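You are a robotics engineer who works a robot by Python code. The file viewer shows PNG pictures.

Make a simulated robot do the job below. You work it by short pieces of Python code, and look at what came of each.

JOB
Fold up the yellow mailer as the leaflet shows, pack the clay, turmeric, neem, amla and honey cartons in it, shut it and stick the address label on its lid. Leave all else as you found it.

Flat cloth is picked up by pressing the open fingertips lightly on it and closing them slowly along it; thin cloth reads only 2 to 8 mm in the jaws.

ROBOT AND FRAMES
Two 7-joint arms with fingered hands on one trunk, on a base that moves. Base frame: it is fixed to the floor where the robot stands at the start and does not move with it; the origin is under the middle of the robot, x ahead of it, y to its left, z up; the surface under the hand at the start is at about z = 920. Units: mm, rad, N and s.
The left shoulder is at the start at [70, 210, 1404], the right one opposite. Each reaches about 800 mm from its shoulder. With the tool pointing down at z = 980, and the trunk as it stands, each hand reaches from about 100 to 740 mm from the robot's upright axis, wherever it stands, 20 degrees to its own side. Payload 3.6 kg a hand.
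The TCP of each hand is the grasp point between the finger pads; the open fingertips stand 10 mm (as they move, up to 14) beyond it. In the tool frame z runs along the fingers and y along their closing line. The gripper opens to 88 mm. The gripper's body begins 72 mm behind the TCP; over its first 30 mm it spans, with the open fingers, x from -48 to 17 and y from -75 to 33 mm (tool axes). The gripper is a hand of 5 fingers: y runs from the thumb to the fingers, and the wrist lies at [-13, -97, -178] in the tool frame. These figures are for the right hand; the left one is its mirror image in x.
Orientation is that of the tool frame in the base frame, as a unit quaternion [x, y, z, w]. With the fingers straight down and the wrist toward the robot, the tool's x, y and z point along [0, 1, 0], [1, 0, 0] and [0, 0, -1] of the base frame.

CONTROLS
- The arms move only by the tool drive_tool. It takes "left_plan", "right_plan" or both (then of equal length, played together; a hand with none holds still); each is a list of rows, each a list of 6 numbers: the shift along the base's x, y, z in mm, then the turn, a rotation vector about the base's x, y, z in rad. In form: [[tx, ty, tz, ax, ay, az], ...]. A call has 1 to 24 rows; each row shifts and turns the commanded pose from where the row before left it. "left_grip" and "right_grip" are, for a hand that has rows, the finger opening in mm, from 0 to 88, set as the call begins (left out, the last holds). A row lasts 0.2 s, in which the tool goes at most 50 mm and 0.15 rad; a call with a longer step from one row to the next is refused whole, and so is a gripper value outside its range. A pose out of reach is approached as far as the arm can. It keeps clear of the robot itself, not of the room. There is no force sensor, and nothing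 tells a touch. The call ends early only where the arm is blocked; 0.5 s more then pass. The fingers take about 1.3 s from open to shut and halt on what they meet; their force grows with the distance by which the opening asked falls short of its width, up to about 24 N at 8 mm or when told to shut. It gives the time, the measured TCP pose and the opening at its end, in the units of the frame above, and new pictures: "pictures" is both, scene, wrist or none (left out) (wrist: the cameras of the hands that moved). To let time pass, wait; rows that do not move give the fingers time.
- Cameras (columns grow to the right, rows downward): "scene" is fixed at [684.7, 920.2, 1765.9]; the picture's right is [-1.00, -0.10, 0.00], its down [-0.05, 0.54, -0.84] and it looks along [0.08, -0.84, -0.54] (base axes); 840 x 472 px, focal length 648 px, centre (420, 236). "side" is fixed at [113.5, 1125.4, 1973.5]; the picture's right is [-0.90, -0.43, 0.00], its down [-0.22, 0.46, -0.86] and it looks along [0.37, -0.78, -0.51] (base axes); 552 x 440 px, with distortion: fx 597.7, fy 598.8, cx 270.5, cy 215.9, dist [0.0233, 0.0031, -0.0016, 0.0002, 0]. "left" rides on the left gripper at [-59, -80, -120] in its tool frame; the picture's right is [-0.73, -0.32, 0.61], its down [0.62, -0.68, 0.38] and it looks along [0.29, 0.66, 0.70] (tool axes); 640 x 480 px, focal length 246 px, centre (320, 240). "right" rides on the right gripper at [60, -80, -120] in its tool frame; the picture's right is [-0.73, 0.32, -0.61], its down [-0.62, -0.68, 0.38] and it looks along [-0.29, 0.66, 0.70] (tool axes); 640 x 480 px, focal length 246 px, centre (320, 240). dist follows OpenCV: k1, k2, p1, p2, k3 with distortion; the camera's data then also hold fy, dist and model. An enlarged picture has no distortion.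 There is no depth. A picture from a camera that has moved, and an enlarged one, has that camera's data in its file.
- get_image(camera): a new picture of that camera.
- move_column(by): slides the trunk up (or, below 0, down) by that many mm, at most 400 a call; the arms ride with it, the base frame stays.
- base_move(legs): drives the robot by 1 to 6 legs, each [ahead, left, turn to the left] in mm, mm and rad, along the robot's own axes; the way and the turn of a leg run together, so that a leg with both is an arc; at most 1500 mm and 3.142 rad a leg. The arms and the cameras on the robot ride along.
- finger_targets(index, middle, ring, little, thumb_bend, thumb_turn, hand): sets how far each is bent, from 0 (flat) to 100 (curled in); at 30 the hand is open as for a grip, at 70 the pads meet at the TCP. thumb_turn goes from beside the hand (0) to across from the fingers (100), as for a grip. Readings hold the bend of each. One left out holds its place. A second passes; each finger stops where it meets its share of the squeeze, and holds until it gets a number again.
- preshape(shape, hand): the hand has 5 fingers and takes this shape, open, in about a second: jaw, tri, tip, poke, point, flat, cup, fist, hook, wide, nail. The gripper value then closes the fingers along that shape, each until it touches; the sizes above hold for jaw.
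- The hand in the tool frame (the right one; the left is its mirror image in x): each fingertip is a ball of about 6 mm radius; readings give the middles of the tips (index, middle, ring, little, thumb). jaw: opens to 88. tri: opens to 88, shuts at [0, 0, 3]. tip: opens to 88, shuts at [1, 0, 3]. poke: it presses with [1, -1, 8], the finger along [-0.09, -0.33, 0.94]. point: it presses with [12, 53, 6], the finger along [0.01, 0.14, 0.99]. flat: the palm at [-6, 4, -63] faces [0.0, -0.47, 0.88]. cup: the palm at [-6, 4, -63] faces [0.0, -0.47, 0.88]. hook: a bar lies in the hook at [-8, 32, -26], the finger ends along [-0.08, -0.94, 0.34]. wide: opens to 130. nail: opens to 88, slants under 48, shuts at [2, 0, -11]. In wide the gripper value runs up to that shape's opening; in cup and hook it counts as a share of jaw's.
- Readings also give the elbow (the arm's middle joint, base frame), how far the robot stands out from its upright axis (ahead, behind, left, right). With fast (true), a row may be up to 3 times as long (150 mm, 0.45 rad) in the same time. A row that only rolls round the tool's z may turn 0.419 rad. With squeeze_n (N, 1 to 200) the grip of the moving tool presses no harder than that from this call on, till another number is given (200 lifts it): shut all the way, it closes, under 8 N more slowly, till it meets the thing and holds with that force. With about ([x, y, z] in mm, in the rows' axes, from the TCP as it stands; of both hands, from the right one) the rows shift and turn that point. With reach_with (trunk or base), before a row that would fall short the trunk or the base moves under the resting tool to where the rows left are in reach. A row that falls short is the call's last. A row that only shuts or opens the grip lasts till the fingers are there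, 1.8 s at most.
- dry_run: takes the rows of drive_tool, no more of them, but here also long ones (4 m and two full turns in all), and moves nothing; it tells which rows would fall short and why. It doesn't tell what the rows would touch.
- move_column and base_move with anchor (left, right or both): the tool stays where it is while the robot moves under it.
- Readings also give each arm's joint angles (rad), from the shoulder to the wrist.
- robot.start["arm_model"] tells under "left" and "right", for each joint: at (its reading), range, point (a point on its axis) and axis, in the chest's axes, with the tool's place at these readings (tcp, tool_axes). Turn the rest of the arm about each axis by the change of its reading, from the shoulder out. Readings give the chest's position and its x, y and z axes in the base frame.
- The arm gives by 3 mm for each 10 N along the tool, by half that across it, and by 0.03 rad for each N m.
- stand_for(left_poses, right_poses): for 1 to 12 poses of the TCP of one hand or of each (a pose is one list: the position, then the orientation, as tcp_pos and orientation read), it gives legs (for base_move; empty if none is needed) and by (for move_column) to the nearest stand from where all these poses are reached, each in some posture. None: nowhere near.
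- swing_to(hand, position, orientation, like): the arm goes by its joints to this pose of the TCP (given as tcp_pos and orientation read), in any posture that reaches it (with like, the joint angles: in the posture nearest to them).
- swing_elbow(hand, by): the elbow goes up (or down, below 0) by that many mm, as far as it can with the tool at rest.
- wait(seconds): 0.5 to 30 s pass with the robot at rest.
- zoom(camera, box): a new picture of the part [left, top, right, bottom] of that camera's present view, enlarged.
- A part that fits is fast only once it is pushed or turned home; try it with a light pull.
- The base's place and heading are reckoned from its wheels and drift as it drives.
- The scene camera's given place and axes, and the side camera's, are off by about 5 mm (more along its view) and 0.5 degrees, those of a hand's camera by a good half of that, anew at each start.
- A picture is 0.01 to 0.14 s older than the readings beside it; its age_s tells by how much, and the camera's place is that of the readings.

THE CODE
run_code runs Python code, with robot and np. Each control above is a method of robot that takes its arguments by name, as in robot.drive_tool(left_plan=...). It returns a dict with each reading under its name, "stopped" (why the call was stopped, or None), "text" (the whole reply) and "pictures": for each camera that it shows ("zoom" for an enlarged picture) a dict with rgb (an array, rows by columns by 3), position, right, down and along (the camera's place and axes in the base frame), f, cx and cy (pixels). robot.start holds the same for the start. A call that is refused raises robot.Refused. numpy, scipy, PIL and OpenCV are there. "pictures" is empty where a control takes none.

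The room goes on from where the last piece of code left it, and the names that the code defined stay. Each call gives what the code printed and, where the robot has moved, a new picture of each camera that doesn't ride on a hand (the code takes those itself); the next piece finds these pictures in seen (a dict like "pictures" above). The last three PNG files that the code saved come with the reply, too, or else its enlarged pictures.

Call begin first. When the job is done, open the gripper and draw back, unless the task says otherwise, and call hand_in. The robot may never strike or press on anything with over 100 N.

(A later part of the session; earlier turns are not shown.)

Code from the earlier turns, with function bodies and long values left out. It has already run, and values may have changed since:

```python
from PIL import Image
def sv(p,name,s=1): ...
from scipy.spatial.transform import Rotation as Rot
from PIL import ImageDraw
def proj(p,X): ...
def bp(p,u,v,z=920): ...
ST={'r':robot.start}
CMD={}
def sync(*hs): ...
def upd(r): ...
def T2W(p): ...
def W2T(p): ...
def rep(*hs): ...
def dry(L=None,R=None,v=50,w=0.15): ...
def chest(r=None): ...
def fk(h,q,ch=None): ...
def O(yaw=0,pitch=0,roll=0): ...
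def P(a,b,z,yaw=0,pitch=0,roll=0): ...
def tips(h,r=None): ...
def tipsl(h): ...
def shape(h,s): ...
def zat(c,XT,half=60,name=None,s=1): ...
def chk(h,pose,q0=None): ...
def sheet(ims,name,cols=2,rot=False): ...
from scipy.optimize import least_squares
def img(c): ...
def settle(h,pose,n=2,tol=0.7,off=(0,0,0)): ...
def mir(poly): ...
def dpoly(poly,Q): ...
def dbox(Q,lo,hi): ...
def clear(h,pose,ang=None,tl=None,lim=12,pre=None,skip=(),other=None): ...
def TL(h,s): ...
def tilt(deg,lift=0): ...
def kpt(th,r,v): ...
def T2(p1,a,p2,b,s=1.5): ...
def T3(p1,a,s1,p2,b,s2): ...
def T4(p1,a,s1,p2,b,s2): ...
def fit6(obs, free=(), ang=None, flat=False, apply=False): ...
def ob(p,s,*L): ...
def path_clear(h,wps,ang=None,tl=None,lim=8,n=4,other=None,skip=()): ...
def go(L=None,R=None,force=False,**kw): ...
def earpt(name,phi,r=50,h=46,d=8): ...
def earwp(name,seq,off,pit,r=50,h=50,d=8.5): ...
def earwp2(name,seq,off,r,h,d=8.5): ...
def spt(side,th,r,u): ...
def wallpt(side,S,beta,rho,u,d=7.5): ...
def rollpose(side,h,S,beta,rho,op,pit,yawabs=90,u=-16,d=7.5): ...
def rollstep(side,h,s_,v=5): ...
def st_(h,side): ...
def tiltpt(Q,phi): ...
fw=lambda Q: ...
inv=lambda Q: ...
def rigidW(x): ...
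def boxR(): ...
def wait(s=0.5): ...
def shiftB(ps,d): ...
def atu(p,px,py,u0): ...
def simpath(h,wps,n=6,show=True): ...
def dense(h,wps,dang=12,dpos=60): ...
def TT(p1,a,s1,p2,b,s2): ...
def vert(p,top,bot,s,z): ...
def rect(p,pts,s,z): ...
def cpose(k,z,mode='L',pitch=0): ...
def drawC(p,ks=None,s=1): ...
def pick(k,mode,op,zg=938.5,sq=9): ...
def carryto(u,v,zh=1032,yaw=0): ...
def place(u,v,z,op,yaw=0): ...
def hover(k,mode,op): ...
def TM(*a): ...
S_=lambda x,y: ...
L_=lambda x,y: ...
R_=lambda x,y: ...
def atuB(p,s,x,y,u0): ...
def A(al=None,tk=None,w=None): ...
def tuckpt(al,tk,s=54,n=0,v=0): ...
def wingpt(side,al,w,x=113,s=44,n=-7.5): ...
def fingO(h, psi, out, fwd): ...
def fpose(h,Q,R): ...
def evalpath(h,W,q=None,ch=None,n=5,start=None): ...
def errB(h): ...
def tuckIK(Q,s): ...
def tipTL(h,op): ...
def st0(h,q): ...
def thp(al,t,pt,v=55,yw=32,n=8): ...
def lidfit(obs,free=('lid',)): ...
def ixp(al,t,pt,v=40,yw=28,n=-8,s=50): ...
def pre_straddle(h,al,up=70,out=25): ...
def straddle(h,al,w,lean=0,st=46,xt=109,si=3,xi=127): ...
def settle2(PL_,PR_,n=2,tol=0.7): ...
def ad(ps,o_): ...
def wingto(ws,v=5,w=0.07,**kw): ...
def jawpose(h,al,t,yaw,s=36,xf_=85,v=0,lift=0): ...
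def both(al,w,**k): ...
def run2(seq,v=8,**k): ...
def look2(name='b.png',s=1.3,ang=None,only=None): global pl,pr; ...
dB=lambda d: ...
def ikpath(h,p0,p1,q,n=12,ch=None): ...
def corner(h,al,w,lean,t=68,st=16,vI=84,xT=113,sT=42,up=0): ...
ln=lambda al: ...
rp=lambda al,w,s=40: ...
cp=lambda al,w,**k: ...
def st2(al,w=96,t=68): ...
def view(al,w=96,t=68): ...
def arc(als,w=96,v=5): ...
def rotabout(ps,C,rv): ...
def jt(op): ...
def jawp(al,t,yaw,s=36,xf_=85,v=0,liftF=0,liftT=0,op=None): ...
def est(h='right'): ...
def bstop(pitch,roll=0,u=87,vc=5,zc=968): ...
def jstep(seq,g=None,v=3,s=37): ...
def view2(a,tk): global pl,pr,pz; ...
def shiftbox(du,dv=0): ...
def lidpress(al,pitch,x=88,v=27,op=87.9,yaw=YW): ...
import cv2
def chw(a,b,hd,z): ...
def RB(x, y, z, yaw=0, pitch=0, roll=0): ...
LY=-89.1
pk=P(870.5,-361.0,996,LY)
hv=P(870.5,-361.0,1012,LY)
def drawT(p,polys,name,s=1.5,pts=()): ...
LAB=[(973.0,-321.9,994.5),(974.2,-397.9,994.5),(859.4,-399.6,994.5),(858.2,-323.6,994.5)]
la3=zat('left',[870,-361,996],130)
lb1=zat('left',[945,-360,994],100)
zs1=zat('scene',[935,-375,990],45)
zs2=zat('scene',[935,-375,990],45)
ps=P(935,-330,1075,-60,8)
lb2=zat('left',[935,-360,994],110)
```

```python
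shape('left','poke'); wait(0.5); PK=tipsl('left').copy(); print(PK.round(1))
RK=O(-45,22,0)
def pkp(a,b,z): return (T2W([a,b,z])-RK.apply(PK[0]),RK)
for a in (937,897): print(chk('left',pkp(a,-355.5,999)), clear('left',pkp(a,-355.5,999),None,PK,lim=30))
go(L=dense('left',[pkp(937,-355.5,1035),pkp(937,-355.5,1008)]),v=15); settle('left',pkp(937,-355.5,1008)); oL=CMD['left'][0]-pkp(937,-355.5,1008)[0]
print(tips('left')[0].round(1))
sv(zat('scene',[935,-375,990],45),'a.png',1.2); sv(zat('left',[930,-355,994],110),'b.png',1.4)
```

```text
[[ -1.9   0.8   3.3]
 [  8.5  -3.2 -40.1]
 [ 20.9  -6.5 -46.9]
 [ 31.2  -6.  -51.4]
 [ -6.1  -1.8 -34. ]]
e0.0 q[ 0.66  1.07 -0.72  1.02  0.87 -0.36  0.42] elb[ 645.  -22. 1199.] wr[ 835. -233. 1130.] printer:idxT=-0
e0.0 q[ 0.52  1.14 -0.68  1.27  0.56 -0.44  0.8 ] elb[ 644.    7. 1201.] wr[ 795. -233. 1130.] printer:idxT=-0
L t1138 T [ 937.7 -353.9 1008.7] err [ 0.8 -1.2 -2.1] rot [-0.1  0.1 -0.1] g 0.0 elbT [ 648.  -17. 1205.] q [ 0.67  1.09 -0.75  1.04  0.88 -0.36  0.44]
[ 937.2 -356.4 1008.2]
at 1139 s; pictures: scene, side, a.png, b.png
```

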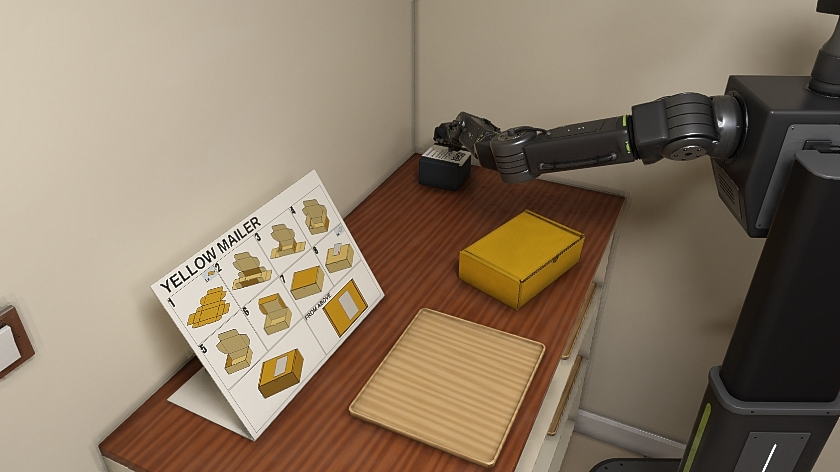

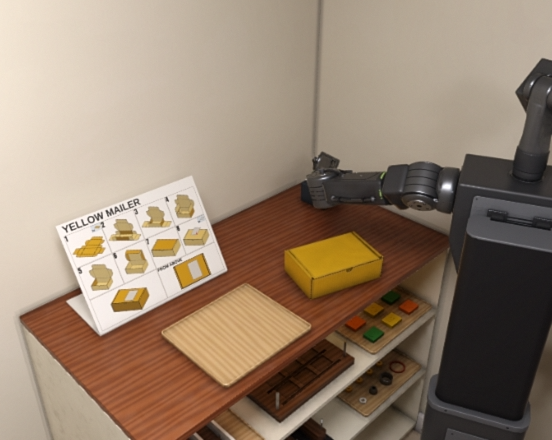

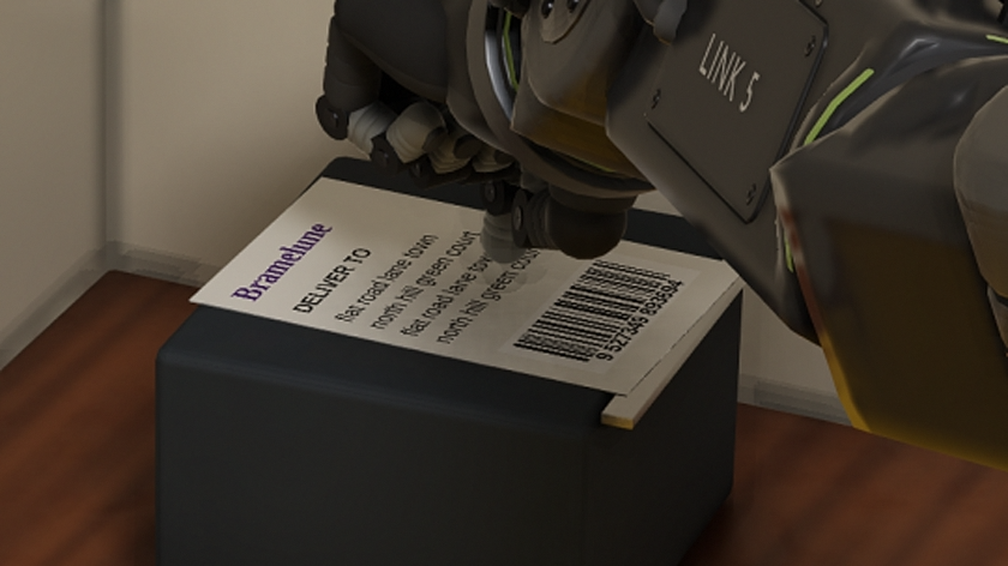

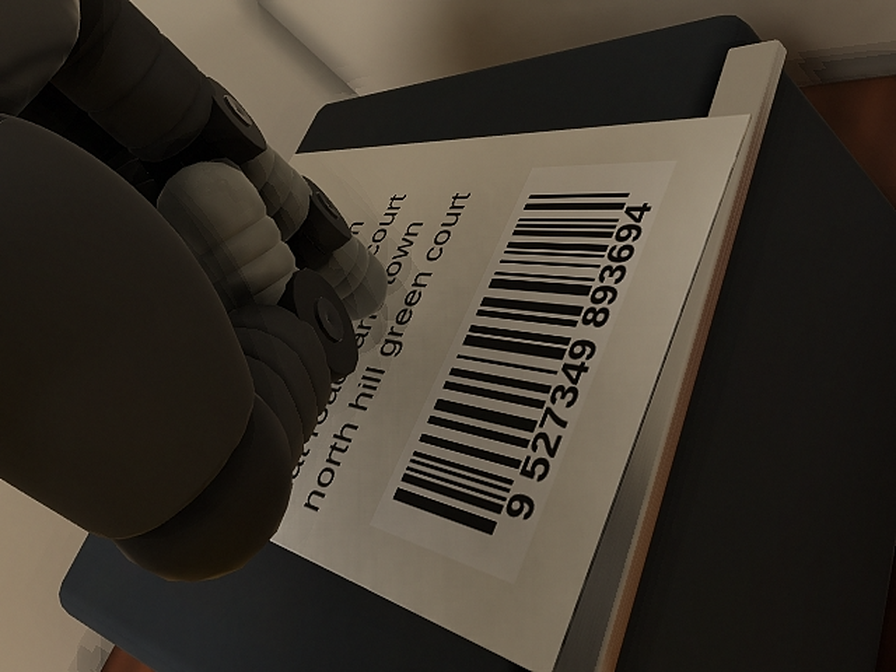

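```python
zs0=zat('scene',[935,-375,990],45)
gray=lambda p:cv2.cvtColor(p['rgb'].astype(np.uint8),cv2.COLOR_RGB2GRAY).astype(np.float32)
x0,y0,x1,y1=185,195,270,258; tmpl=gray(zs0)[y0:y1,x0:x1]
def labshift():
    z=zat('scene',[935,-375,990],45); m=cv2.matchTemplate(gray(z),tmpl,cv2.TM_CCOEFF_NORMED); _,mx,_,(x,y)=cv2.minMaxLoc(m)
    c=((x0+x1)/2,(y0+y1)/2); return (W2T(bp(z,c[0]+x-x0,c[1]+y-y0,993))-W2T(bp(z,*c,993)))[:2].round(1),round(mx,2),z
a_,z_=944,1003.0
go(L=ad(pkp(a_,-355.5,z_),oL),v=4,quiet=True)
for i in range(10):
    a_-=1.3; z_-=0.8
    go(L=ad(pkp(a_,-355.5,z_),oL),v=2,quiet=True); d,mx,z=labshift()
    print(round(a_,1),round(z_,1),tips('left')[0].round(1),d,mx)
    if np.linalg.norm(d)>0.7: break
sv(z,'a.png',1.2)
```

```text
942.7 1002.2 [ 942.3 -354.7 1004.2] [0. 0.] 0.99
941.4 1001.4 [ 942.4 -356.1 1003.1] [0. 0.] 0.99
940.1 1000.6 [ 940.5 -355.4 1002.8] [0. 0.] 0.99
938.8 999.8 [ 938.6 -354.7 1001.1] [0. 0.] 0.99
937.5 999.0 [ 938.8 -355.7  999.5] [-0.5 -0.3] 0.97
936.2 998.2 [ 936.9 -356.2  999.8] [-0.8 -0.4] 0.97
at 1143 s; pictures: scene, side, a.png
```

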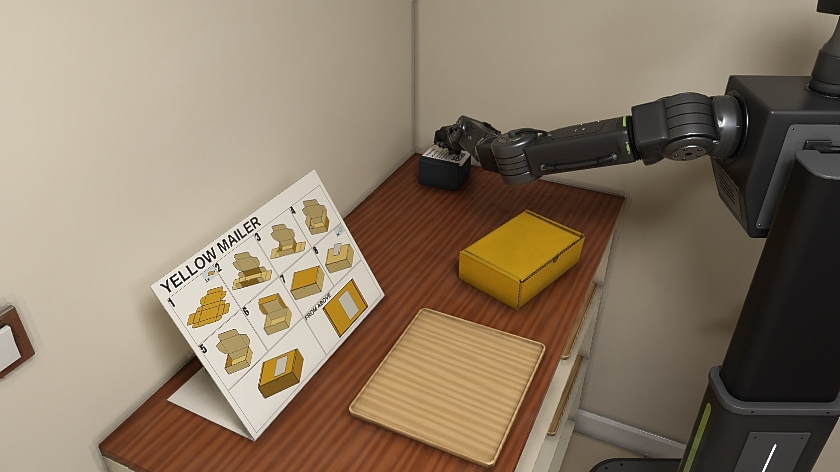

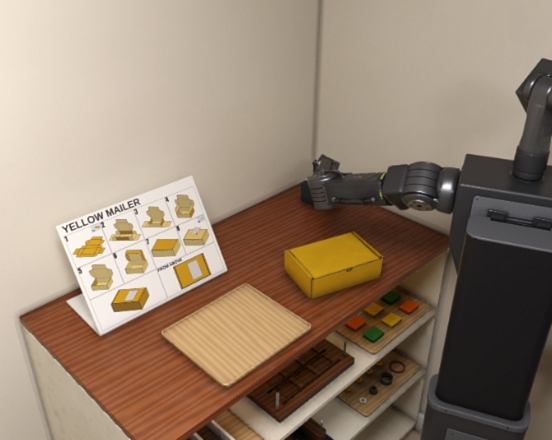

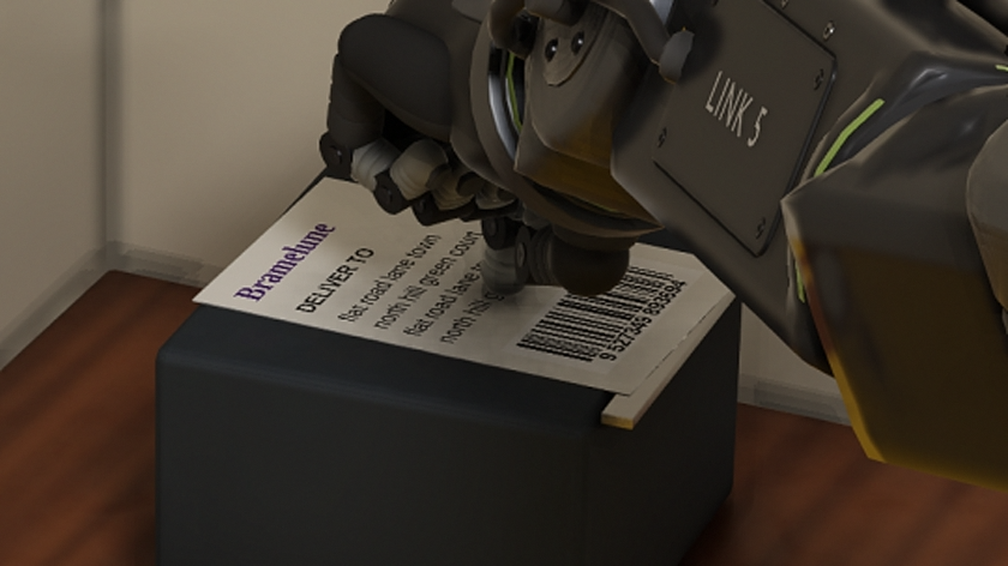

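```python
for i in range(4):
    a_-=8.5
    go(L=ad(pkp(a_,-355.5,z_),oL),v=2,quiet=True); d,mx,z=labshift()
    print(round(a_,1),round(z_,1),tips('left')[0].round(1),d,mx)
    if i==0 and d[0]>-4: break
sv(z,'a.png',1.2)
```

```text
927.7 998.2 [ 927.8 -355.  1000.3] [-0.8 -0.4] 0.94
at 1145 s; pictures: scene, side, a.png
```

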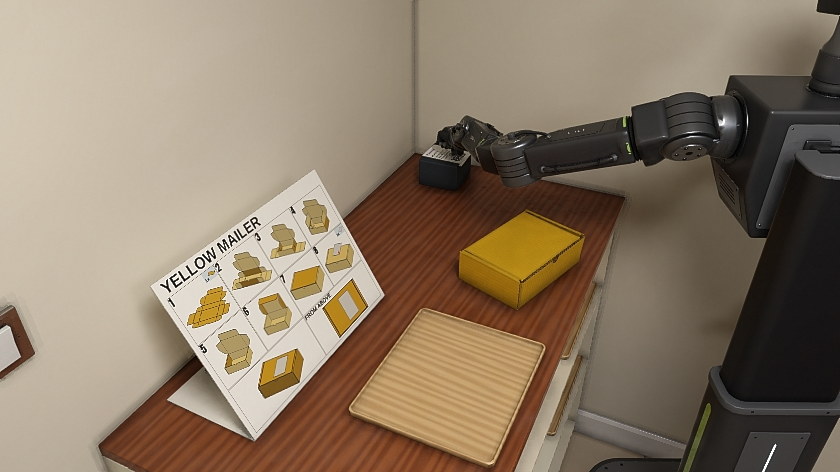

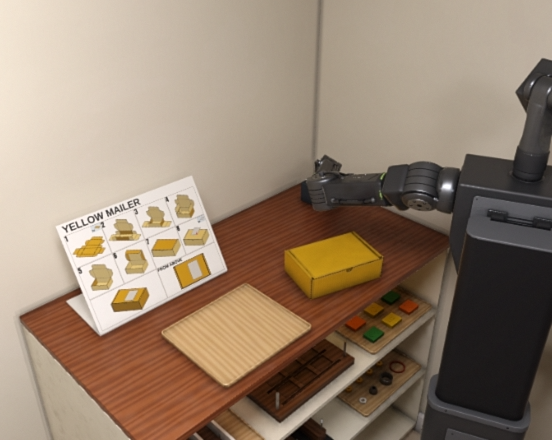

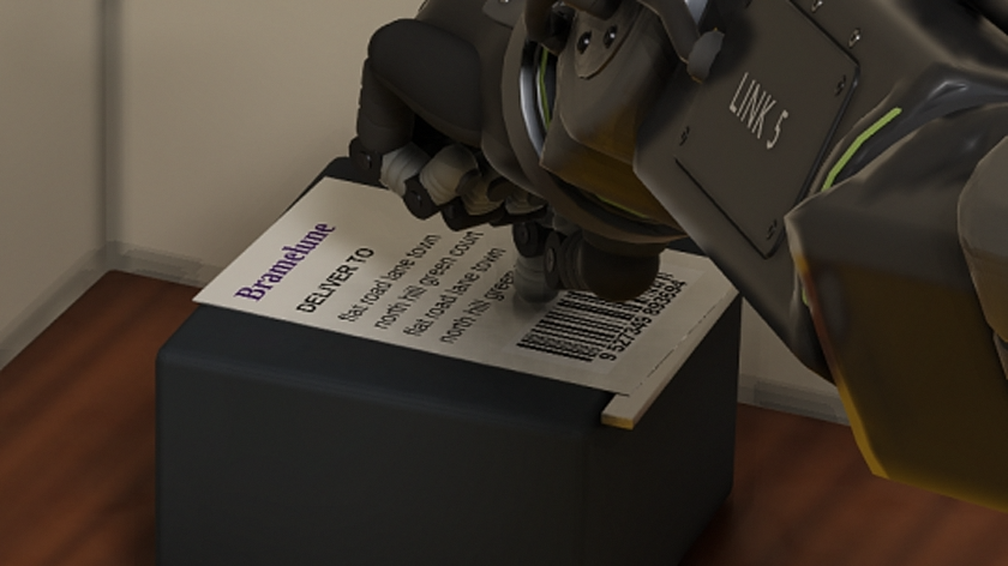

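```python
go(L=[ad(pkp(a_,-355.5,1003),oL),ad(pkp(942,-355.5,1003),oL)],v=5,quiet=True)
a_,z_=942,996.7
go(L=ad(pkp(a_,-355.5,z_),oL),v=2,quiet=True); print(tips('left')[0].round(1),tipsl('left')[0],labshift()[:2])
for i in range(2):
    a_-=4
    go(L=ad(pkp(a_,-355.5,z_),oL),v=1.5,quiet=True); d,mx,z=labshift()
    print(round(a_,1),round(z_,1),tips('left')[0].round(1),tipsl('left')[0],d,mx)
sv(z,'a.png',1.2); sv(zat('left',tips('left')[0],45),'b.png',1.4)
```

```text
[ 942.2 -355.7 1000.5] [-1.3  1.5  2.5] (array([-0.8, -0.4]), 0.97)
938 996.7 [ 939.7 -354.  1001.7] [-1.3  1.5  2.5] [-0.8 -0.4] 0.97
934 996.7 [ 928.8 -352.8 1000.9] [-2.9 -5.4 -0.1] [-0.8 -0.4] 0.94
at 1150 s; pictures: scene, side, a.png, b.png
```

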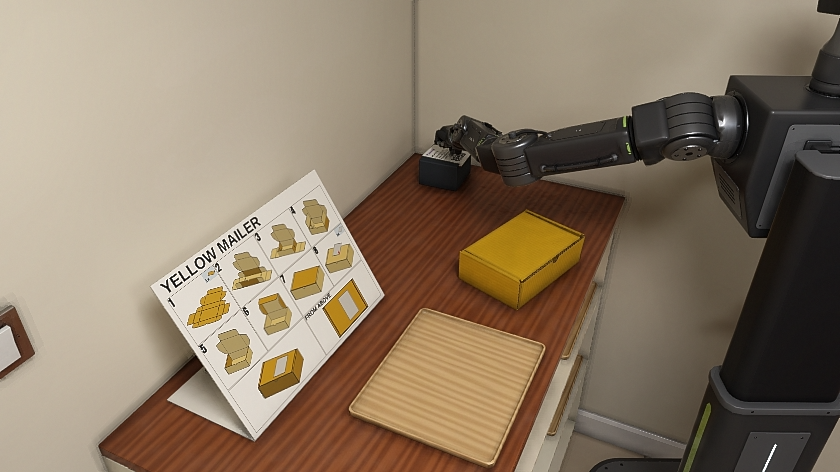

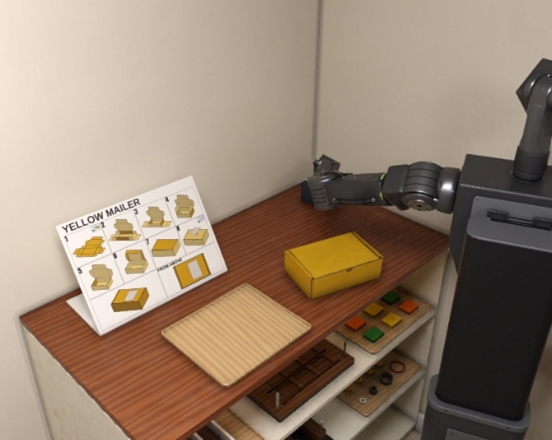

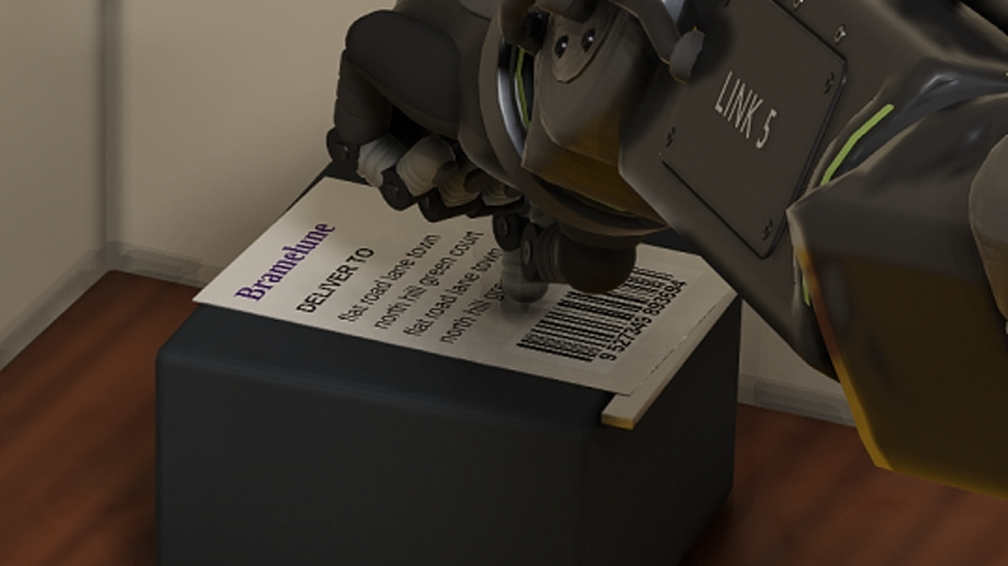

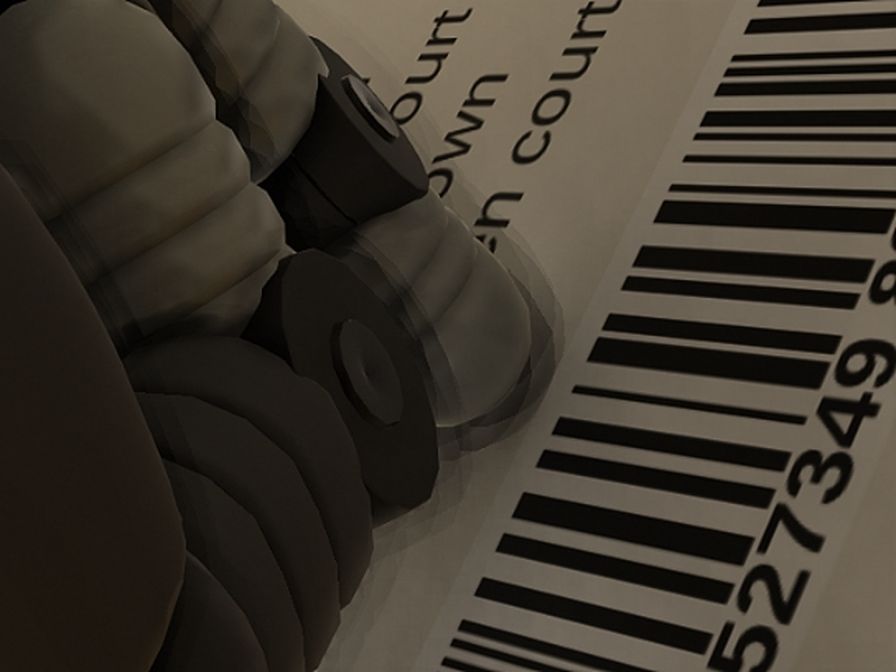

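```python
go(L=ad(pkp(934,-355.5,1060),oL),v=10,quiet=True)
shape('left','flat'); wait(0.5); FL=tipsl('left').copy(); print(FL.round(1))
RK=O(-30,0,0)
def pkp(a,b,z): return (T2W([a,b,z])-RK.apply(FL[1]),RK)
for a in (950,905): print(chk('left',pkp(a,-355.5,999)), clear('left',pkp(a,-355.5,999),None,FL,lim=30), W2T(pkp(a,-355.5,999)[0]+RK.apply(FL)).round(0).tolist())
go(L=dense('left',[pkp(952,-355.5,1040),pkp(952,-355.5,1009)]),v=15); settle('left',pkp(952,-355.5,1009)); oL=CMD['left'][0]-pkp(952,-355.5,1009)[0]
print(tips('left').round(1)); d,mx,z=labshift(); print(d,mx)
sv(z,'a.png',1.2); sv(zat('left',[935,-355,994],110),'b.png',1.4)
```

```text
[[-10.2  79.5 -18.7]
 [  9.6  88.4 -15.6]
 [ 27.6  82.2 -19.8]
 [ 46.3  64.6 -30.3]
 [-33.8  49.1 -40. ]]
e0.0 q[ 0.63  1.11 -0.71  1.28  0.77 -0.95  0.8 ] elb[ 648.   -9. 1207.] wr[ 791. -260. 1161.] printer:midT=-0 [[932.0, -368.0, 1002.0], [950.0, -355.0, 999.0], [954.0, -337.0, 1003.0], [948.0, -312.0, 1014.0], [894.0, -373.0, 1023.0]]
e0.0 q[ 0.53  1.16 -0.69  1.5   0.7  -1.02  0.98] elb[ 647.   11. 1210.] wr[ 746. -260. 1161.] printer:midT=-0 [[887.0, -368.0, 1002.0], [905.0, -355.0, 999.0], [909.0, -337.0, 1003.0], [903.0, -312.0, 1014.0], [849.0, -373.0, 1023.0]]
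L t1155 T [ 870.9 -318.6  993.3] err [ 0.2  1.1 -0.1] rot [ 0.  -0.4 -0.1] g 0.0 elbT [ 650.   -5. 1218.] q [ 0.66  1.14 -0.75  1.3   0.8  -0.94  0.8 ]
[[ 935.  -368.9 1012.9]
 [ 951.9 -355.  1007.9]
 [ 955.6 -336.3 1012.1]
 [ 949.7 -312.  1023. ]
 [ 896.  -372.7 1031.8]]
[-0.8 -0.4] 0.95
at 1156 s; pictures: scene, side, a.png, b.png
```

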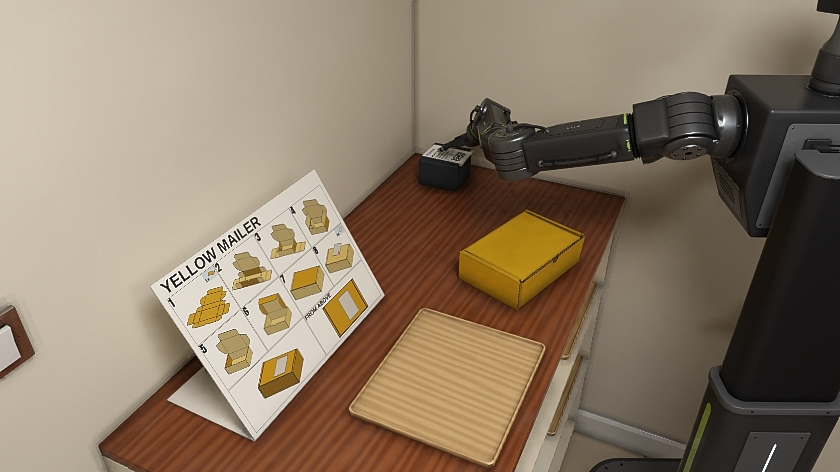

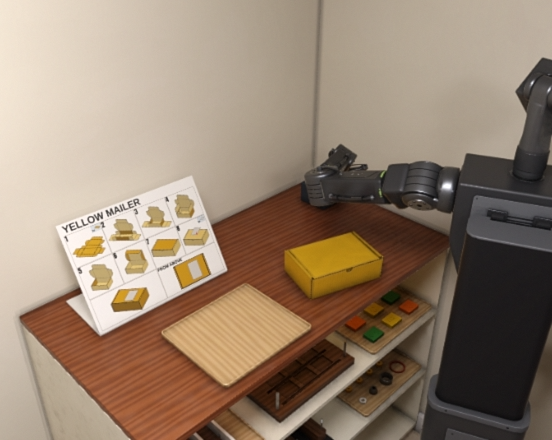

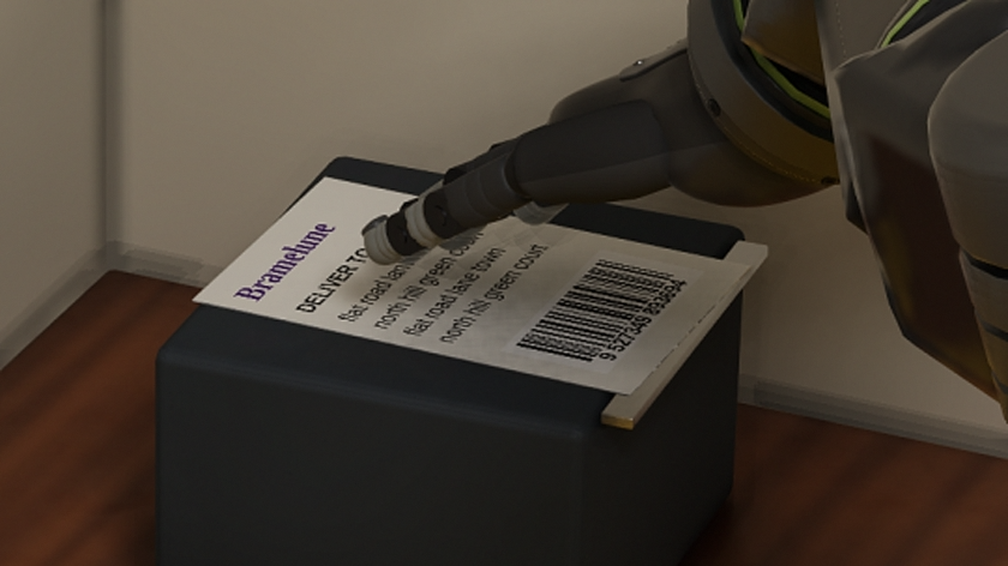

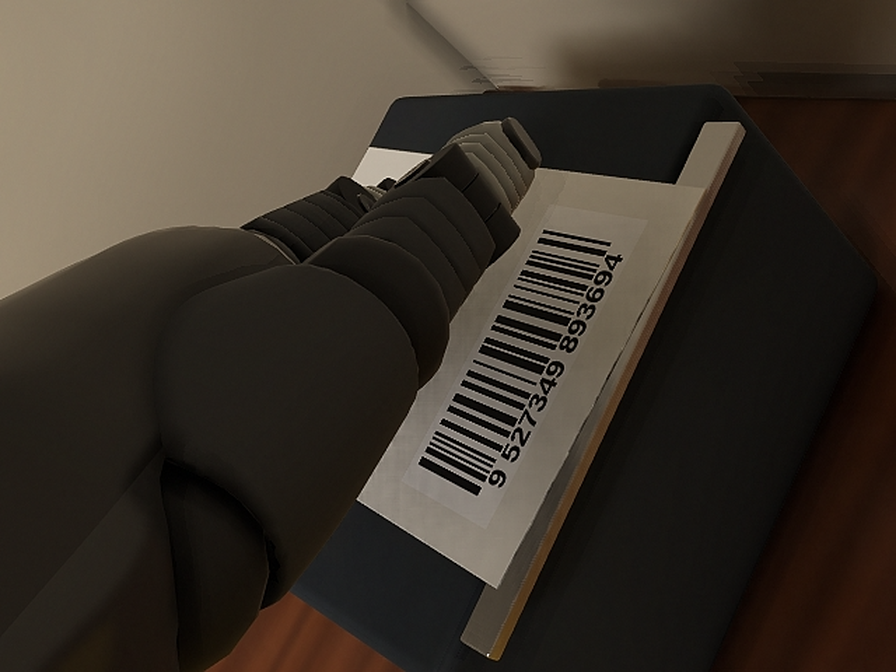

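```python
a_,z_=952,1001.0
go(L=ad(pkp(a_,-355.5,z_),oL),v=3,quiet=True)
for i in range(5):
    a_-=2.5; z_-=0.8
    go(L=ad(pkp(a_,-355.5,z_),oL),v=1.5,quiet=True); d,mx,z=labshift()
    print(round(a_,1),round(z_,1),tips('left')[1].round(1),tipsl('left')[1],d,mx)
    if d[0]<-3.5: break
sv(z,'a.png',1.2)
```

```text
949.5 1000.2 [ 949.  -356.  1000.8] [  9.6  88.4 -15.6] [-0.8 -0.4] 0.95
947.0 999.4 [ 947.5 -357.3  999.6] [  9.1  89.1 -17. ] [-0.8 -0.4] 0.96
944.5 998.6 [ 946.  -357.5 1000.1] [  9.2  90.4 -17. ] [-0.8 -0.4] 0.96
942.0 997.8 [ 942.7 -356.7 1000.1] [  9.2  90.4 -17. ] [-0.8 -0.4] 0.97
939.5 997.0 [ 938.6 -358.   999.1] [  8.5  88.7 -17.8] [-0.8 -0.4] 0.97
at 1161 s; pictures: scene, side, a.png
```

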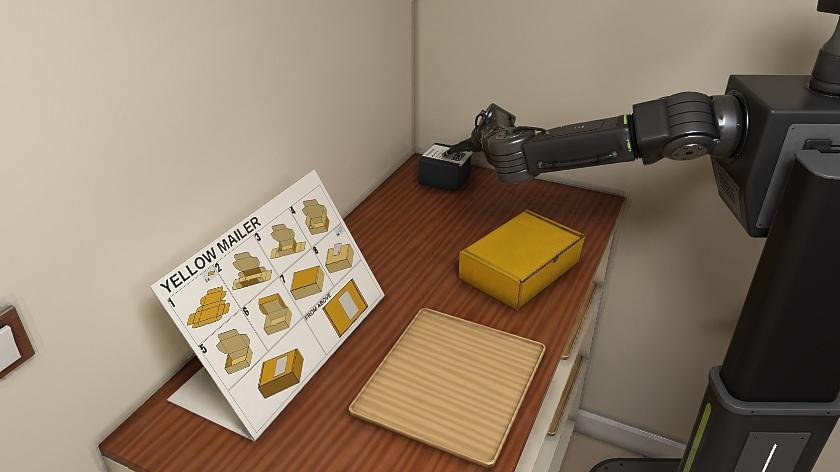

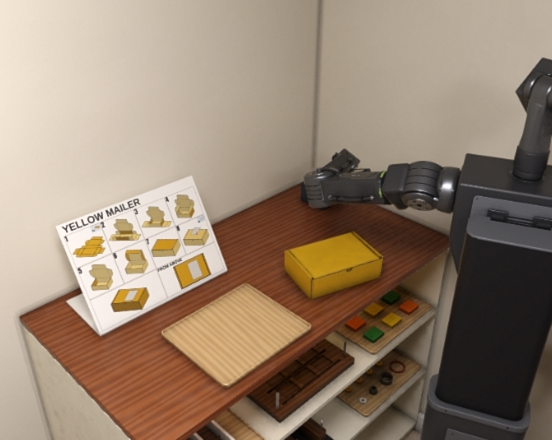

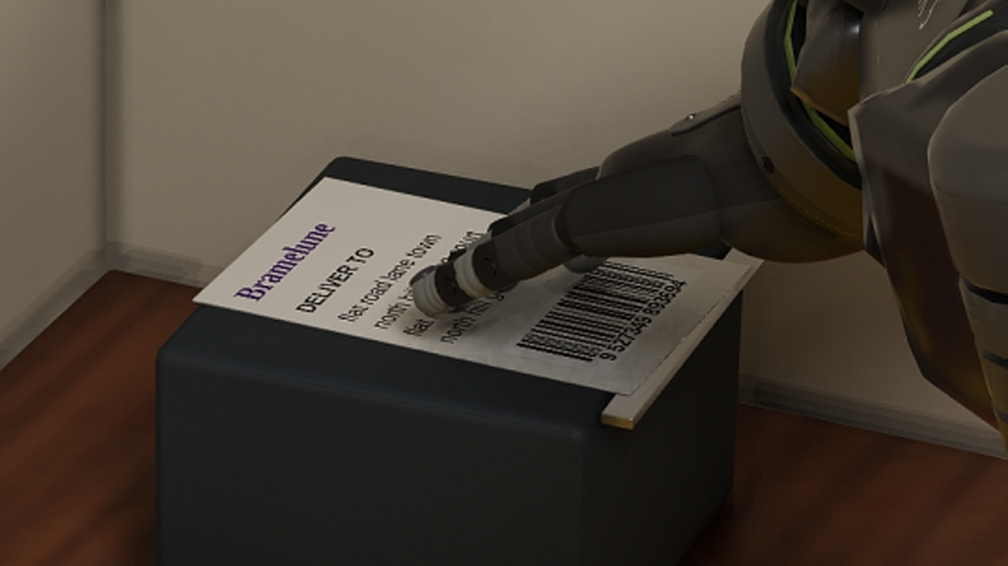

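```python
go(L=ad(pkp(940,-355.5,1020),oL),v=6,quiet=True); wait(0.5); FL=tipsl('left').copy(); print(FL.round(1))
def f(x):
    d=W2T(T2W([0,0,0])+O(x[0],-3,x[1]).apply(FL[2]-FL[1])); return [d[0],d[2]]
x=least_squares(f,[-19,-10]).x; print(x); RK=O(x[0],-3,x[1]); MK=(FL[1]+FL[2])/2
def pkp(a,b,z): return (T2W([a,b,z])-RK.apply(MK),RK)
for a in (1015,970): print(chk('left',pkp(a,-355.5,999)), clear('left',pkp(a,-355.5,999),None,FL,lim=30), W2T(pkp(a,-355.5,999)[0]+RK.apply(FL)).round(0).tolist())
go(L=dense('left',[pkp(1014,-355.8,1020),pkp(1014,-355.8,1008)]),v=12); settle('left',pkp(1014,-355.8,1008)); oL=CMD['left'][0]-pkp(1014,-355.8,1008)[0]
print(tips('left').round(1))
sv(zat('scene',[975,-375,990],45),'a.png',1.2); sv(zat('left',[975,-355,994],90),'b.png',1.4)
```

```text
[[-10.9  80.8 -20.8]
 [ 10.1  88.8 -15.8]
 [ 27.6  82.2 -19.8]
 [ 45.7  64.9 -30.7]
 [-33.8  49.1 -40. ]]
[-20.22 -13.98]
e0.0 q[ 0.86  0.93 -0.67  0.77  0.99 -0.85  0.58] elb[ 644.  -75. 1206.] wr[ 863. -265. 1165.] printer:litT=11 [[1001.0, -380.0, 1009.0], [1015.0, -365.0, 999.0], [1015.0, -346.0, 999.0], [1006.0, -321.0, 1006.0], [967.0, -386.0, 1035.0]]
e0.0 q[ 0.7   1.05 -0.67  1.12  0.91 -0.89  0.87] elb[ 647.  -30. 1202.] wr[ 818. -265. 1165.] printer:midT=-0 [[956.0, -380.0, 1009.0], [970.0, -365.0, 999.0], [970.0, -346.0, 999.0], [961.0, -321.0, 1006.0], [922.0, -386.0, 1035.0]]
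L t1165 T [ 926.4 -345.9  998.2] err [ 0.9  1.3 -1.6] rot [-0.  -0.2 -0.2] g 0.0 elbT [ 641.  -73. 1208.] q [ 0.85  0.94 -0.65  0.8   0.98 -0.86  0.58]
[[1001.  -380.9 1020.5]
 [1014.7 -365.5 1010.2]
 [1014.8 -346.4 1010.2]
 [1005.9 -321.6 1017.3]
 [ 966.3 -386.8 1046.1]]
at 1166 s; pictures: scene, side, a.png, b.png
```

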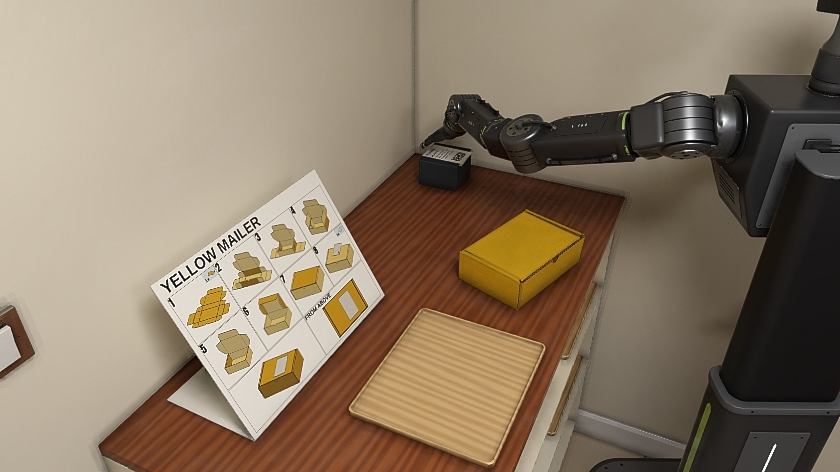

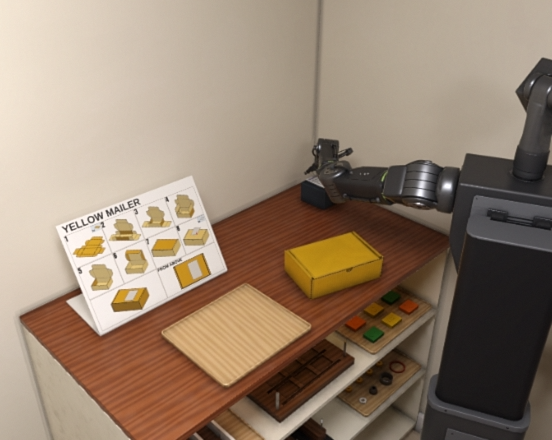

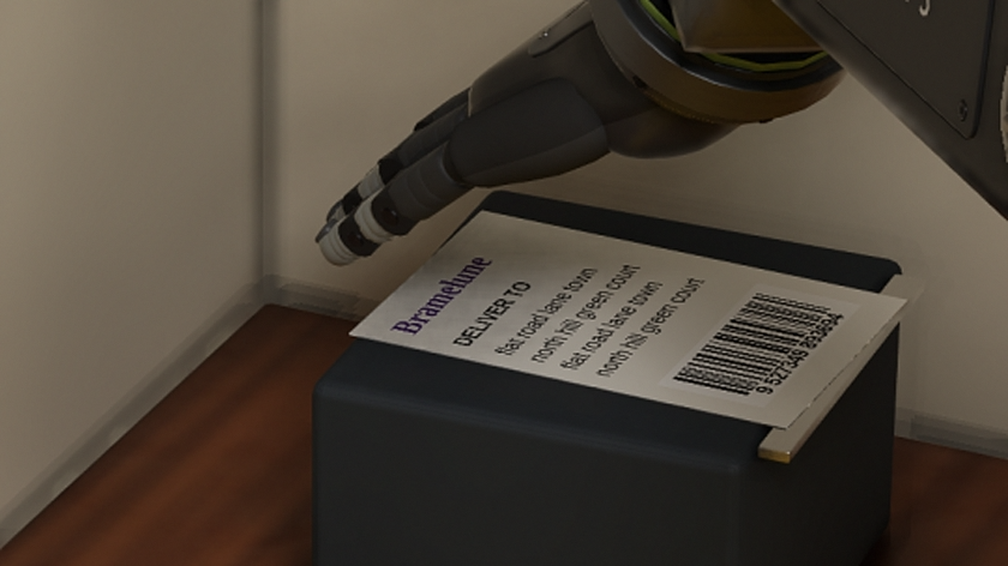

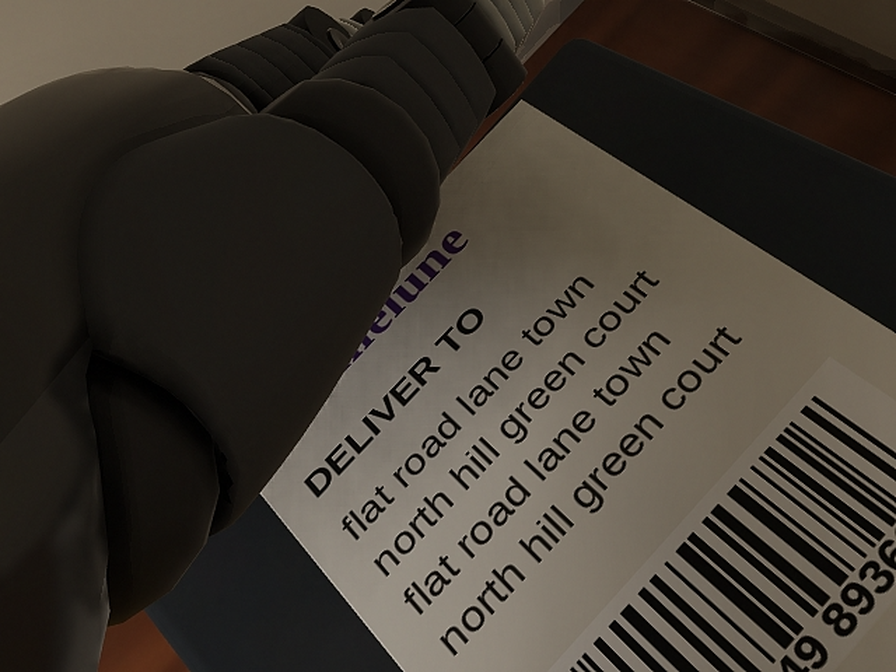

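```python
zs0=zat('scene',[935,-375,990],45)
x0,y0,x1,y1=432,255,520,302; tmpl=gray(zs0)[y0:y1,x0:x1]
a_,z_=1014,997.0
go(L=ad(pkp(a_,-355.8,z_),oL),v=3,quiet=True); print(tips('left')[1:3].round(1),labshift()[:2])
for i in range(5):
    a_-=3.5
    go(L=ad(pkp(a_,-355.8,z_),oL),v=1.5,quiet=True); d,mx,z=labshift()
    print(round(a_,1),round(z_,1),tips('left')[1:3].round(1).tolist(),d,mx)
sv(z,'a.png',1.2)
```

```text
[[1015.8 -365.1  999.1]
 [1015.8 -346.   999.1]] (array([0., 0.]), 1.0)
1010.5 997.0 [[1010.6, -366.4, 996.8], [1010.7, -347.3, 996.8]] [0. 0.] 1.0
1007.0 997.0 [[1009.2, -367.0, 998.7], [1008.3, -345.7, 999.2]] [0. 0.] 1.0
1003.5 997.0 [[1004.6, -366.1, 1000.3], [1003.7, -346.9, 1000.5]] [0. 0.] 0.98
1000.0 997.0 [[1000.4, -366.9, 999.5], [1001.1, -346.3, 1001.0]] [0. 0.] 0.97
996.5 997.0 [[997.3, -366.3, 998.4], [997.8, -345.6, 998.9]] [-0.3 -0.1] 0.97
at 1173 s; pictures: scene, side, a.png
```

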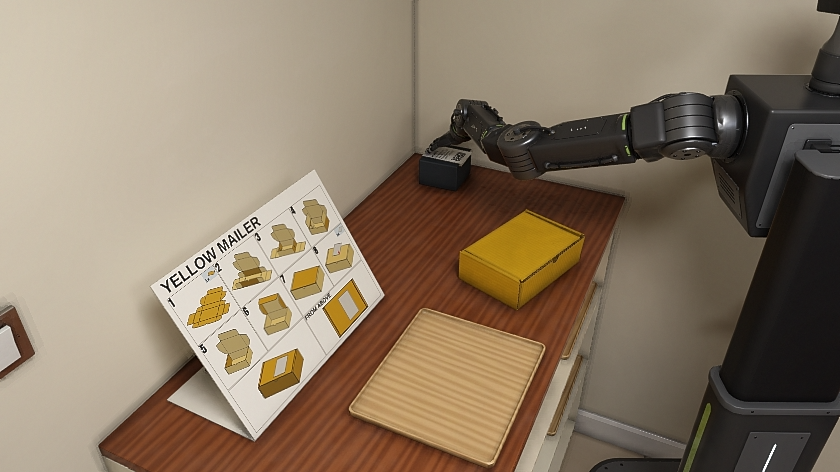

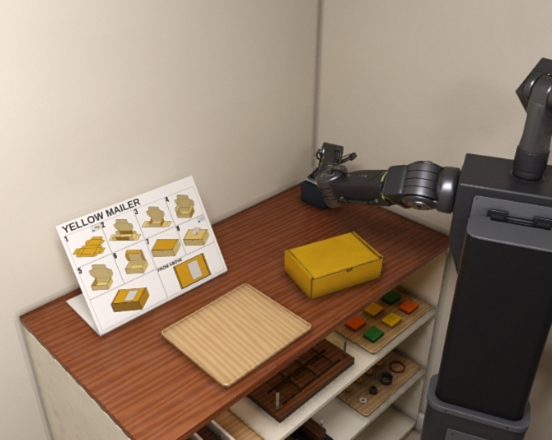

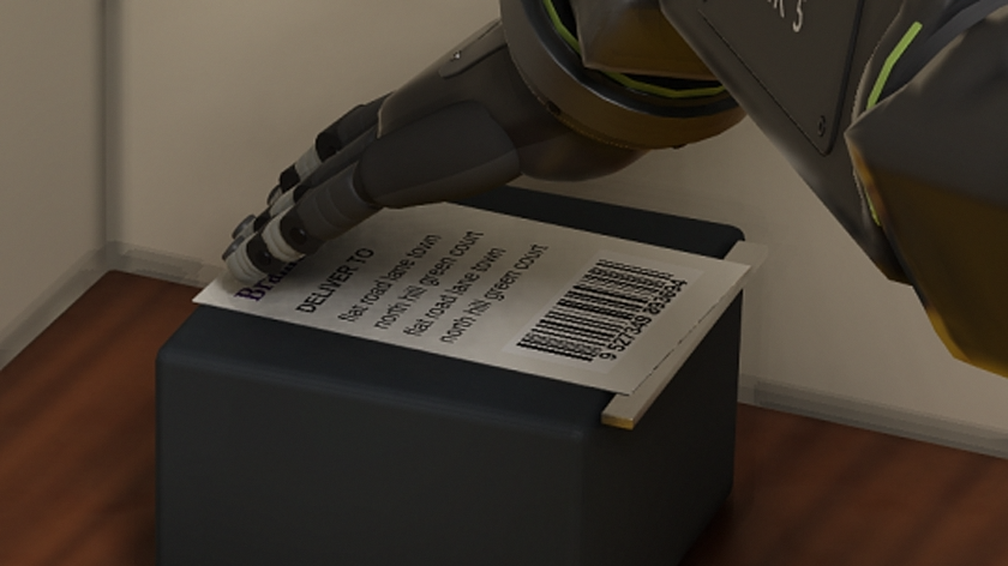

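```python
go(L=ad(pkp(996,-355.8,1050),oL),v=10,quiet=True)
ps=RB(150,640,1090,30,5); print(W2T(ps[0]).round(0),chk('left',ps))
WL=[P(880,-250,1090,-25,5),ps]; simpath('left',WL); dry(L=dense('left',WL,25,120))
for a,b,hd,z in [(200,-130,-85,1320),(205,-140,-80,1280),(205,-140,-70,1280)]:
    ch=chw(a,b,hd,z); print(a,b,hd,z,'shL',W2T(ch[0]+ch[1]@[67,212,0]).round(0))
    q=np.array([0.7,1.5,-.8,1.4,1,-.7,.6]); p0=fk('left',q,ch); last=(p0[0],Rot.from_matrix(p0[1]))
    for nm,ps_ in [('over',P(830,-225,1090,-30)),('wide',P(947,-355,985,0)),('poke',P(1008,-322,993,0,-10)),('edge',P(870,-355,996,-90))]:
        q,e,pts=ikpath('left',last,ps_,q,15,ch); last=ps_
        print('   ',nm,'e%.0f'%e,q.round(2),'elT',W2T(pts[3]).round(0),'wr',W2T(pts[5]).round(0))
```

```text
[ 779.   83. 1090.] e0.0 q[ 0.67  2.42 -1.75  1.95  0.84  0.2   1.06] elb[ 506.  192. 1481.] wr[ 694.  157. 1259.]
e0.0 [ 0.51  1.5  -0.63  1.61  0.9  -0.97  0.99] [ 654.   69. 1294.] [ 784. -191. 1259.]
e0.2 [ 0.75  2.43 -1.75  1.95  0.53  0.16  1.34] [ 498.  204. 1471.] [ 694.  157. 1259.]
every row is in reach
left fingertips at the last pose, as now bent (base frame): [[798.0, -258.0, 1116.0], [818.0, -254.0, 1112.0], [829.0, -237.0, 1115.0], [834.0, -212.0, 1124.0], [758.0, -244.0, 1132.0]]
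200 -130 -85 1320 shL [ 417. -178. 1320.]
    over e0 [ 0.77  2.45 -1.65  2.14  0.79 -0.33  1.44] elT [ 621.   -6. 1475.] wr [ 752. -166. 1268.]
    wide e0 [ 0.86  1.72 -1.53  1.44  0.95 -0.82  1.69] elT [ 723. -140. 1331.] wr [ 850. -342. 1163.]
    poke e0 [ 0.89  1.62 -1.54  0.95  1.58 -0.75  0.97] elT [ 725. -162. 1312.] wr [ 943. -309. 1185.]
    edge e0 [ 1.53  1.93 -2.04  1.41  2.32 -0.64 -1.08] elT [ 705.  -69. 1309.] wr [ 883. -258. 1174.]
205 -140 -80 1280 shL [ 425. -169. 1280.]
    over e0 [ 0.7   2.49 -1.45  2.19  1.08 -0.37  1.21] elT [ 608.    7. 1455.] wr [ 752. -166. 1268.]
    wide e0 [ 0.75  1.71 -1.26  1.52  0.96 -0.96  1.6 ] elT [ 728. -112. 1296.] wr [ 850. -342. 1163.]
    poke e0 [ 0.79  1.62 -1.22  1.07  1.4  -0.92  1.01] elT [ 732. -130. 1279.] wr [ 943. -309. 1185.]
    edge e0 [ 1.23  1.88 -1.71  1.5   2.31 -0.65 -0.98] elT [ 712.  -55. 1297.] wr [ 883. -258. 1174.]
205 -140 -70 1280 shL [ 427. -130. 1280.]
    over e0 [ 0.7   2.26 -1.2   2.19  1.1  -0.59  1.19] elT [ 632.   54. 1419.] wr [ 752. -166. 1268.]
    wide e0 [ 0.71  1.4  -0.95  1.45  0.81 -1.18  1.45] elT [ 729.  -86. 1235.] wr [ 850. -342. 1163.]
    poke e0 [ 0.83  1.31 -0.88  0.99  1.06 -1.15  0.95] elT [ 730. -113. 1225.] wr [ 943. -309. 1185.]
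    edge e0 [ 0.62  1.63 -1.03  1.46  2.19 -0.66 -0.85] elT [ 722.  -40. 1284.] wr [ 883. -258. 1174.]
at 1175 s; pictures: scene, side
```

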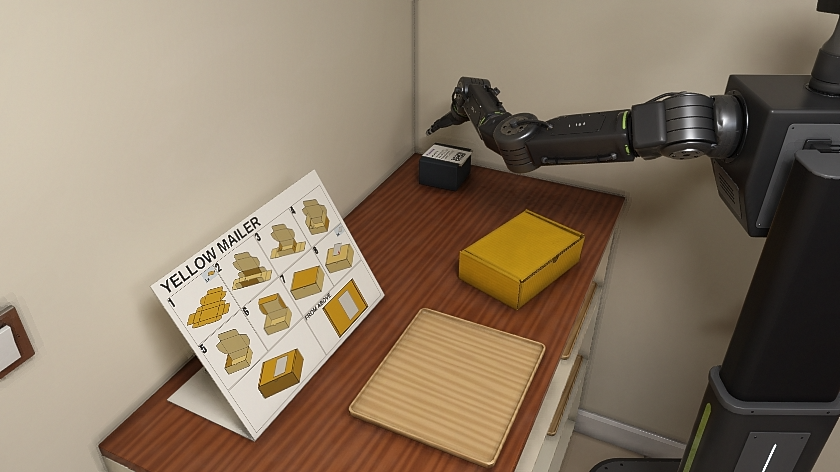

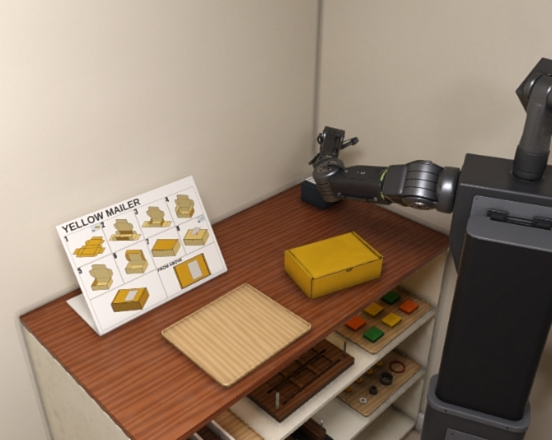

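```python
ps=RB(40,-290,720,-20,-15); print(chk('right',ps))
go(L=dense('left',[P(860,-200,1095,-20,5)]),R=dense('right',[ps]),v=30)
h=np.degrees(ST['r']['robot x, y, heading'][2])+20; da,db=62,-58
ah=da*np.cos(np.radians(h))+db*np.sin(np.radians(h)); lf=-da*np.sin(np.radians(h))+db*np.cos(np.radians(h)); print(h,ah,lf)
r=upd(robot.base_move(legs=[[float(ah),float(lf),0],[0,0,float(np.radians(-5))]])); print(r['stopped'],r['robot x, y, heading'],r['stands out']); sync(); rep(); print(W2T(chest()[0]).round(0))
sv(img('right'),'a.png',1.2)
```

```text
e0.0 q[-0.11  1.06 -1.68  1.8  -0.66 -1.03  2.42] elb[-257. -295. 1146.] wr[-126. -170.  917.]
L t1178 T [ 861.7 -197.9 1094.7] err [ 1.7  2.1 -0.3] rot [ 0.  -0.1 -0.2] g 0.0 elbT [ 633.   99. 1358.] q [ 0.46  1.75 -0.78  1.78  0.92 -0.86  1.26]
R t1178 T [-107.8 -214.9  720. ] err [0.8 1.  0. ] rot [ 0.  -0.3 -0.1] g 87.7 elbT [-259. -296. 1144.] q [-0.11  1.06 -1.69  1.8  -0.66 -1.04  2.43]
-64.6258663408226 78.97336413669908 31.164206342089518
None [148.9, -175.3, -1.562] [512.0, 267.0, 675.0, 531.0]
L t1179 T [ 906.3 -319.1 1094.7] err [0. 0. 0.] rot [0. 0. 0.] g 0.0 elbT [ 709.   -2. 1357.] q [ 0.46  1.75 -0.78  1.78  0.92 -0.86  1.26]
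R t1179 T [ -61.6 -249.4  718.2] err [0. 0. 0.] rot [0. 0. 0.] g 87.7 elbT [-216. -317. 1143.] q [-0.11  1.06 -1.69  1.8  -0.66 -1.04  2.42]
[ 202. -112. 1316.]
at 1179 s; pictures: scene, side, a.png
```

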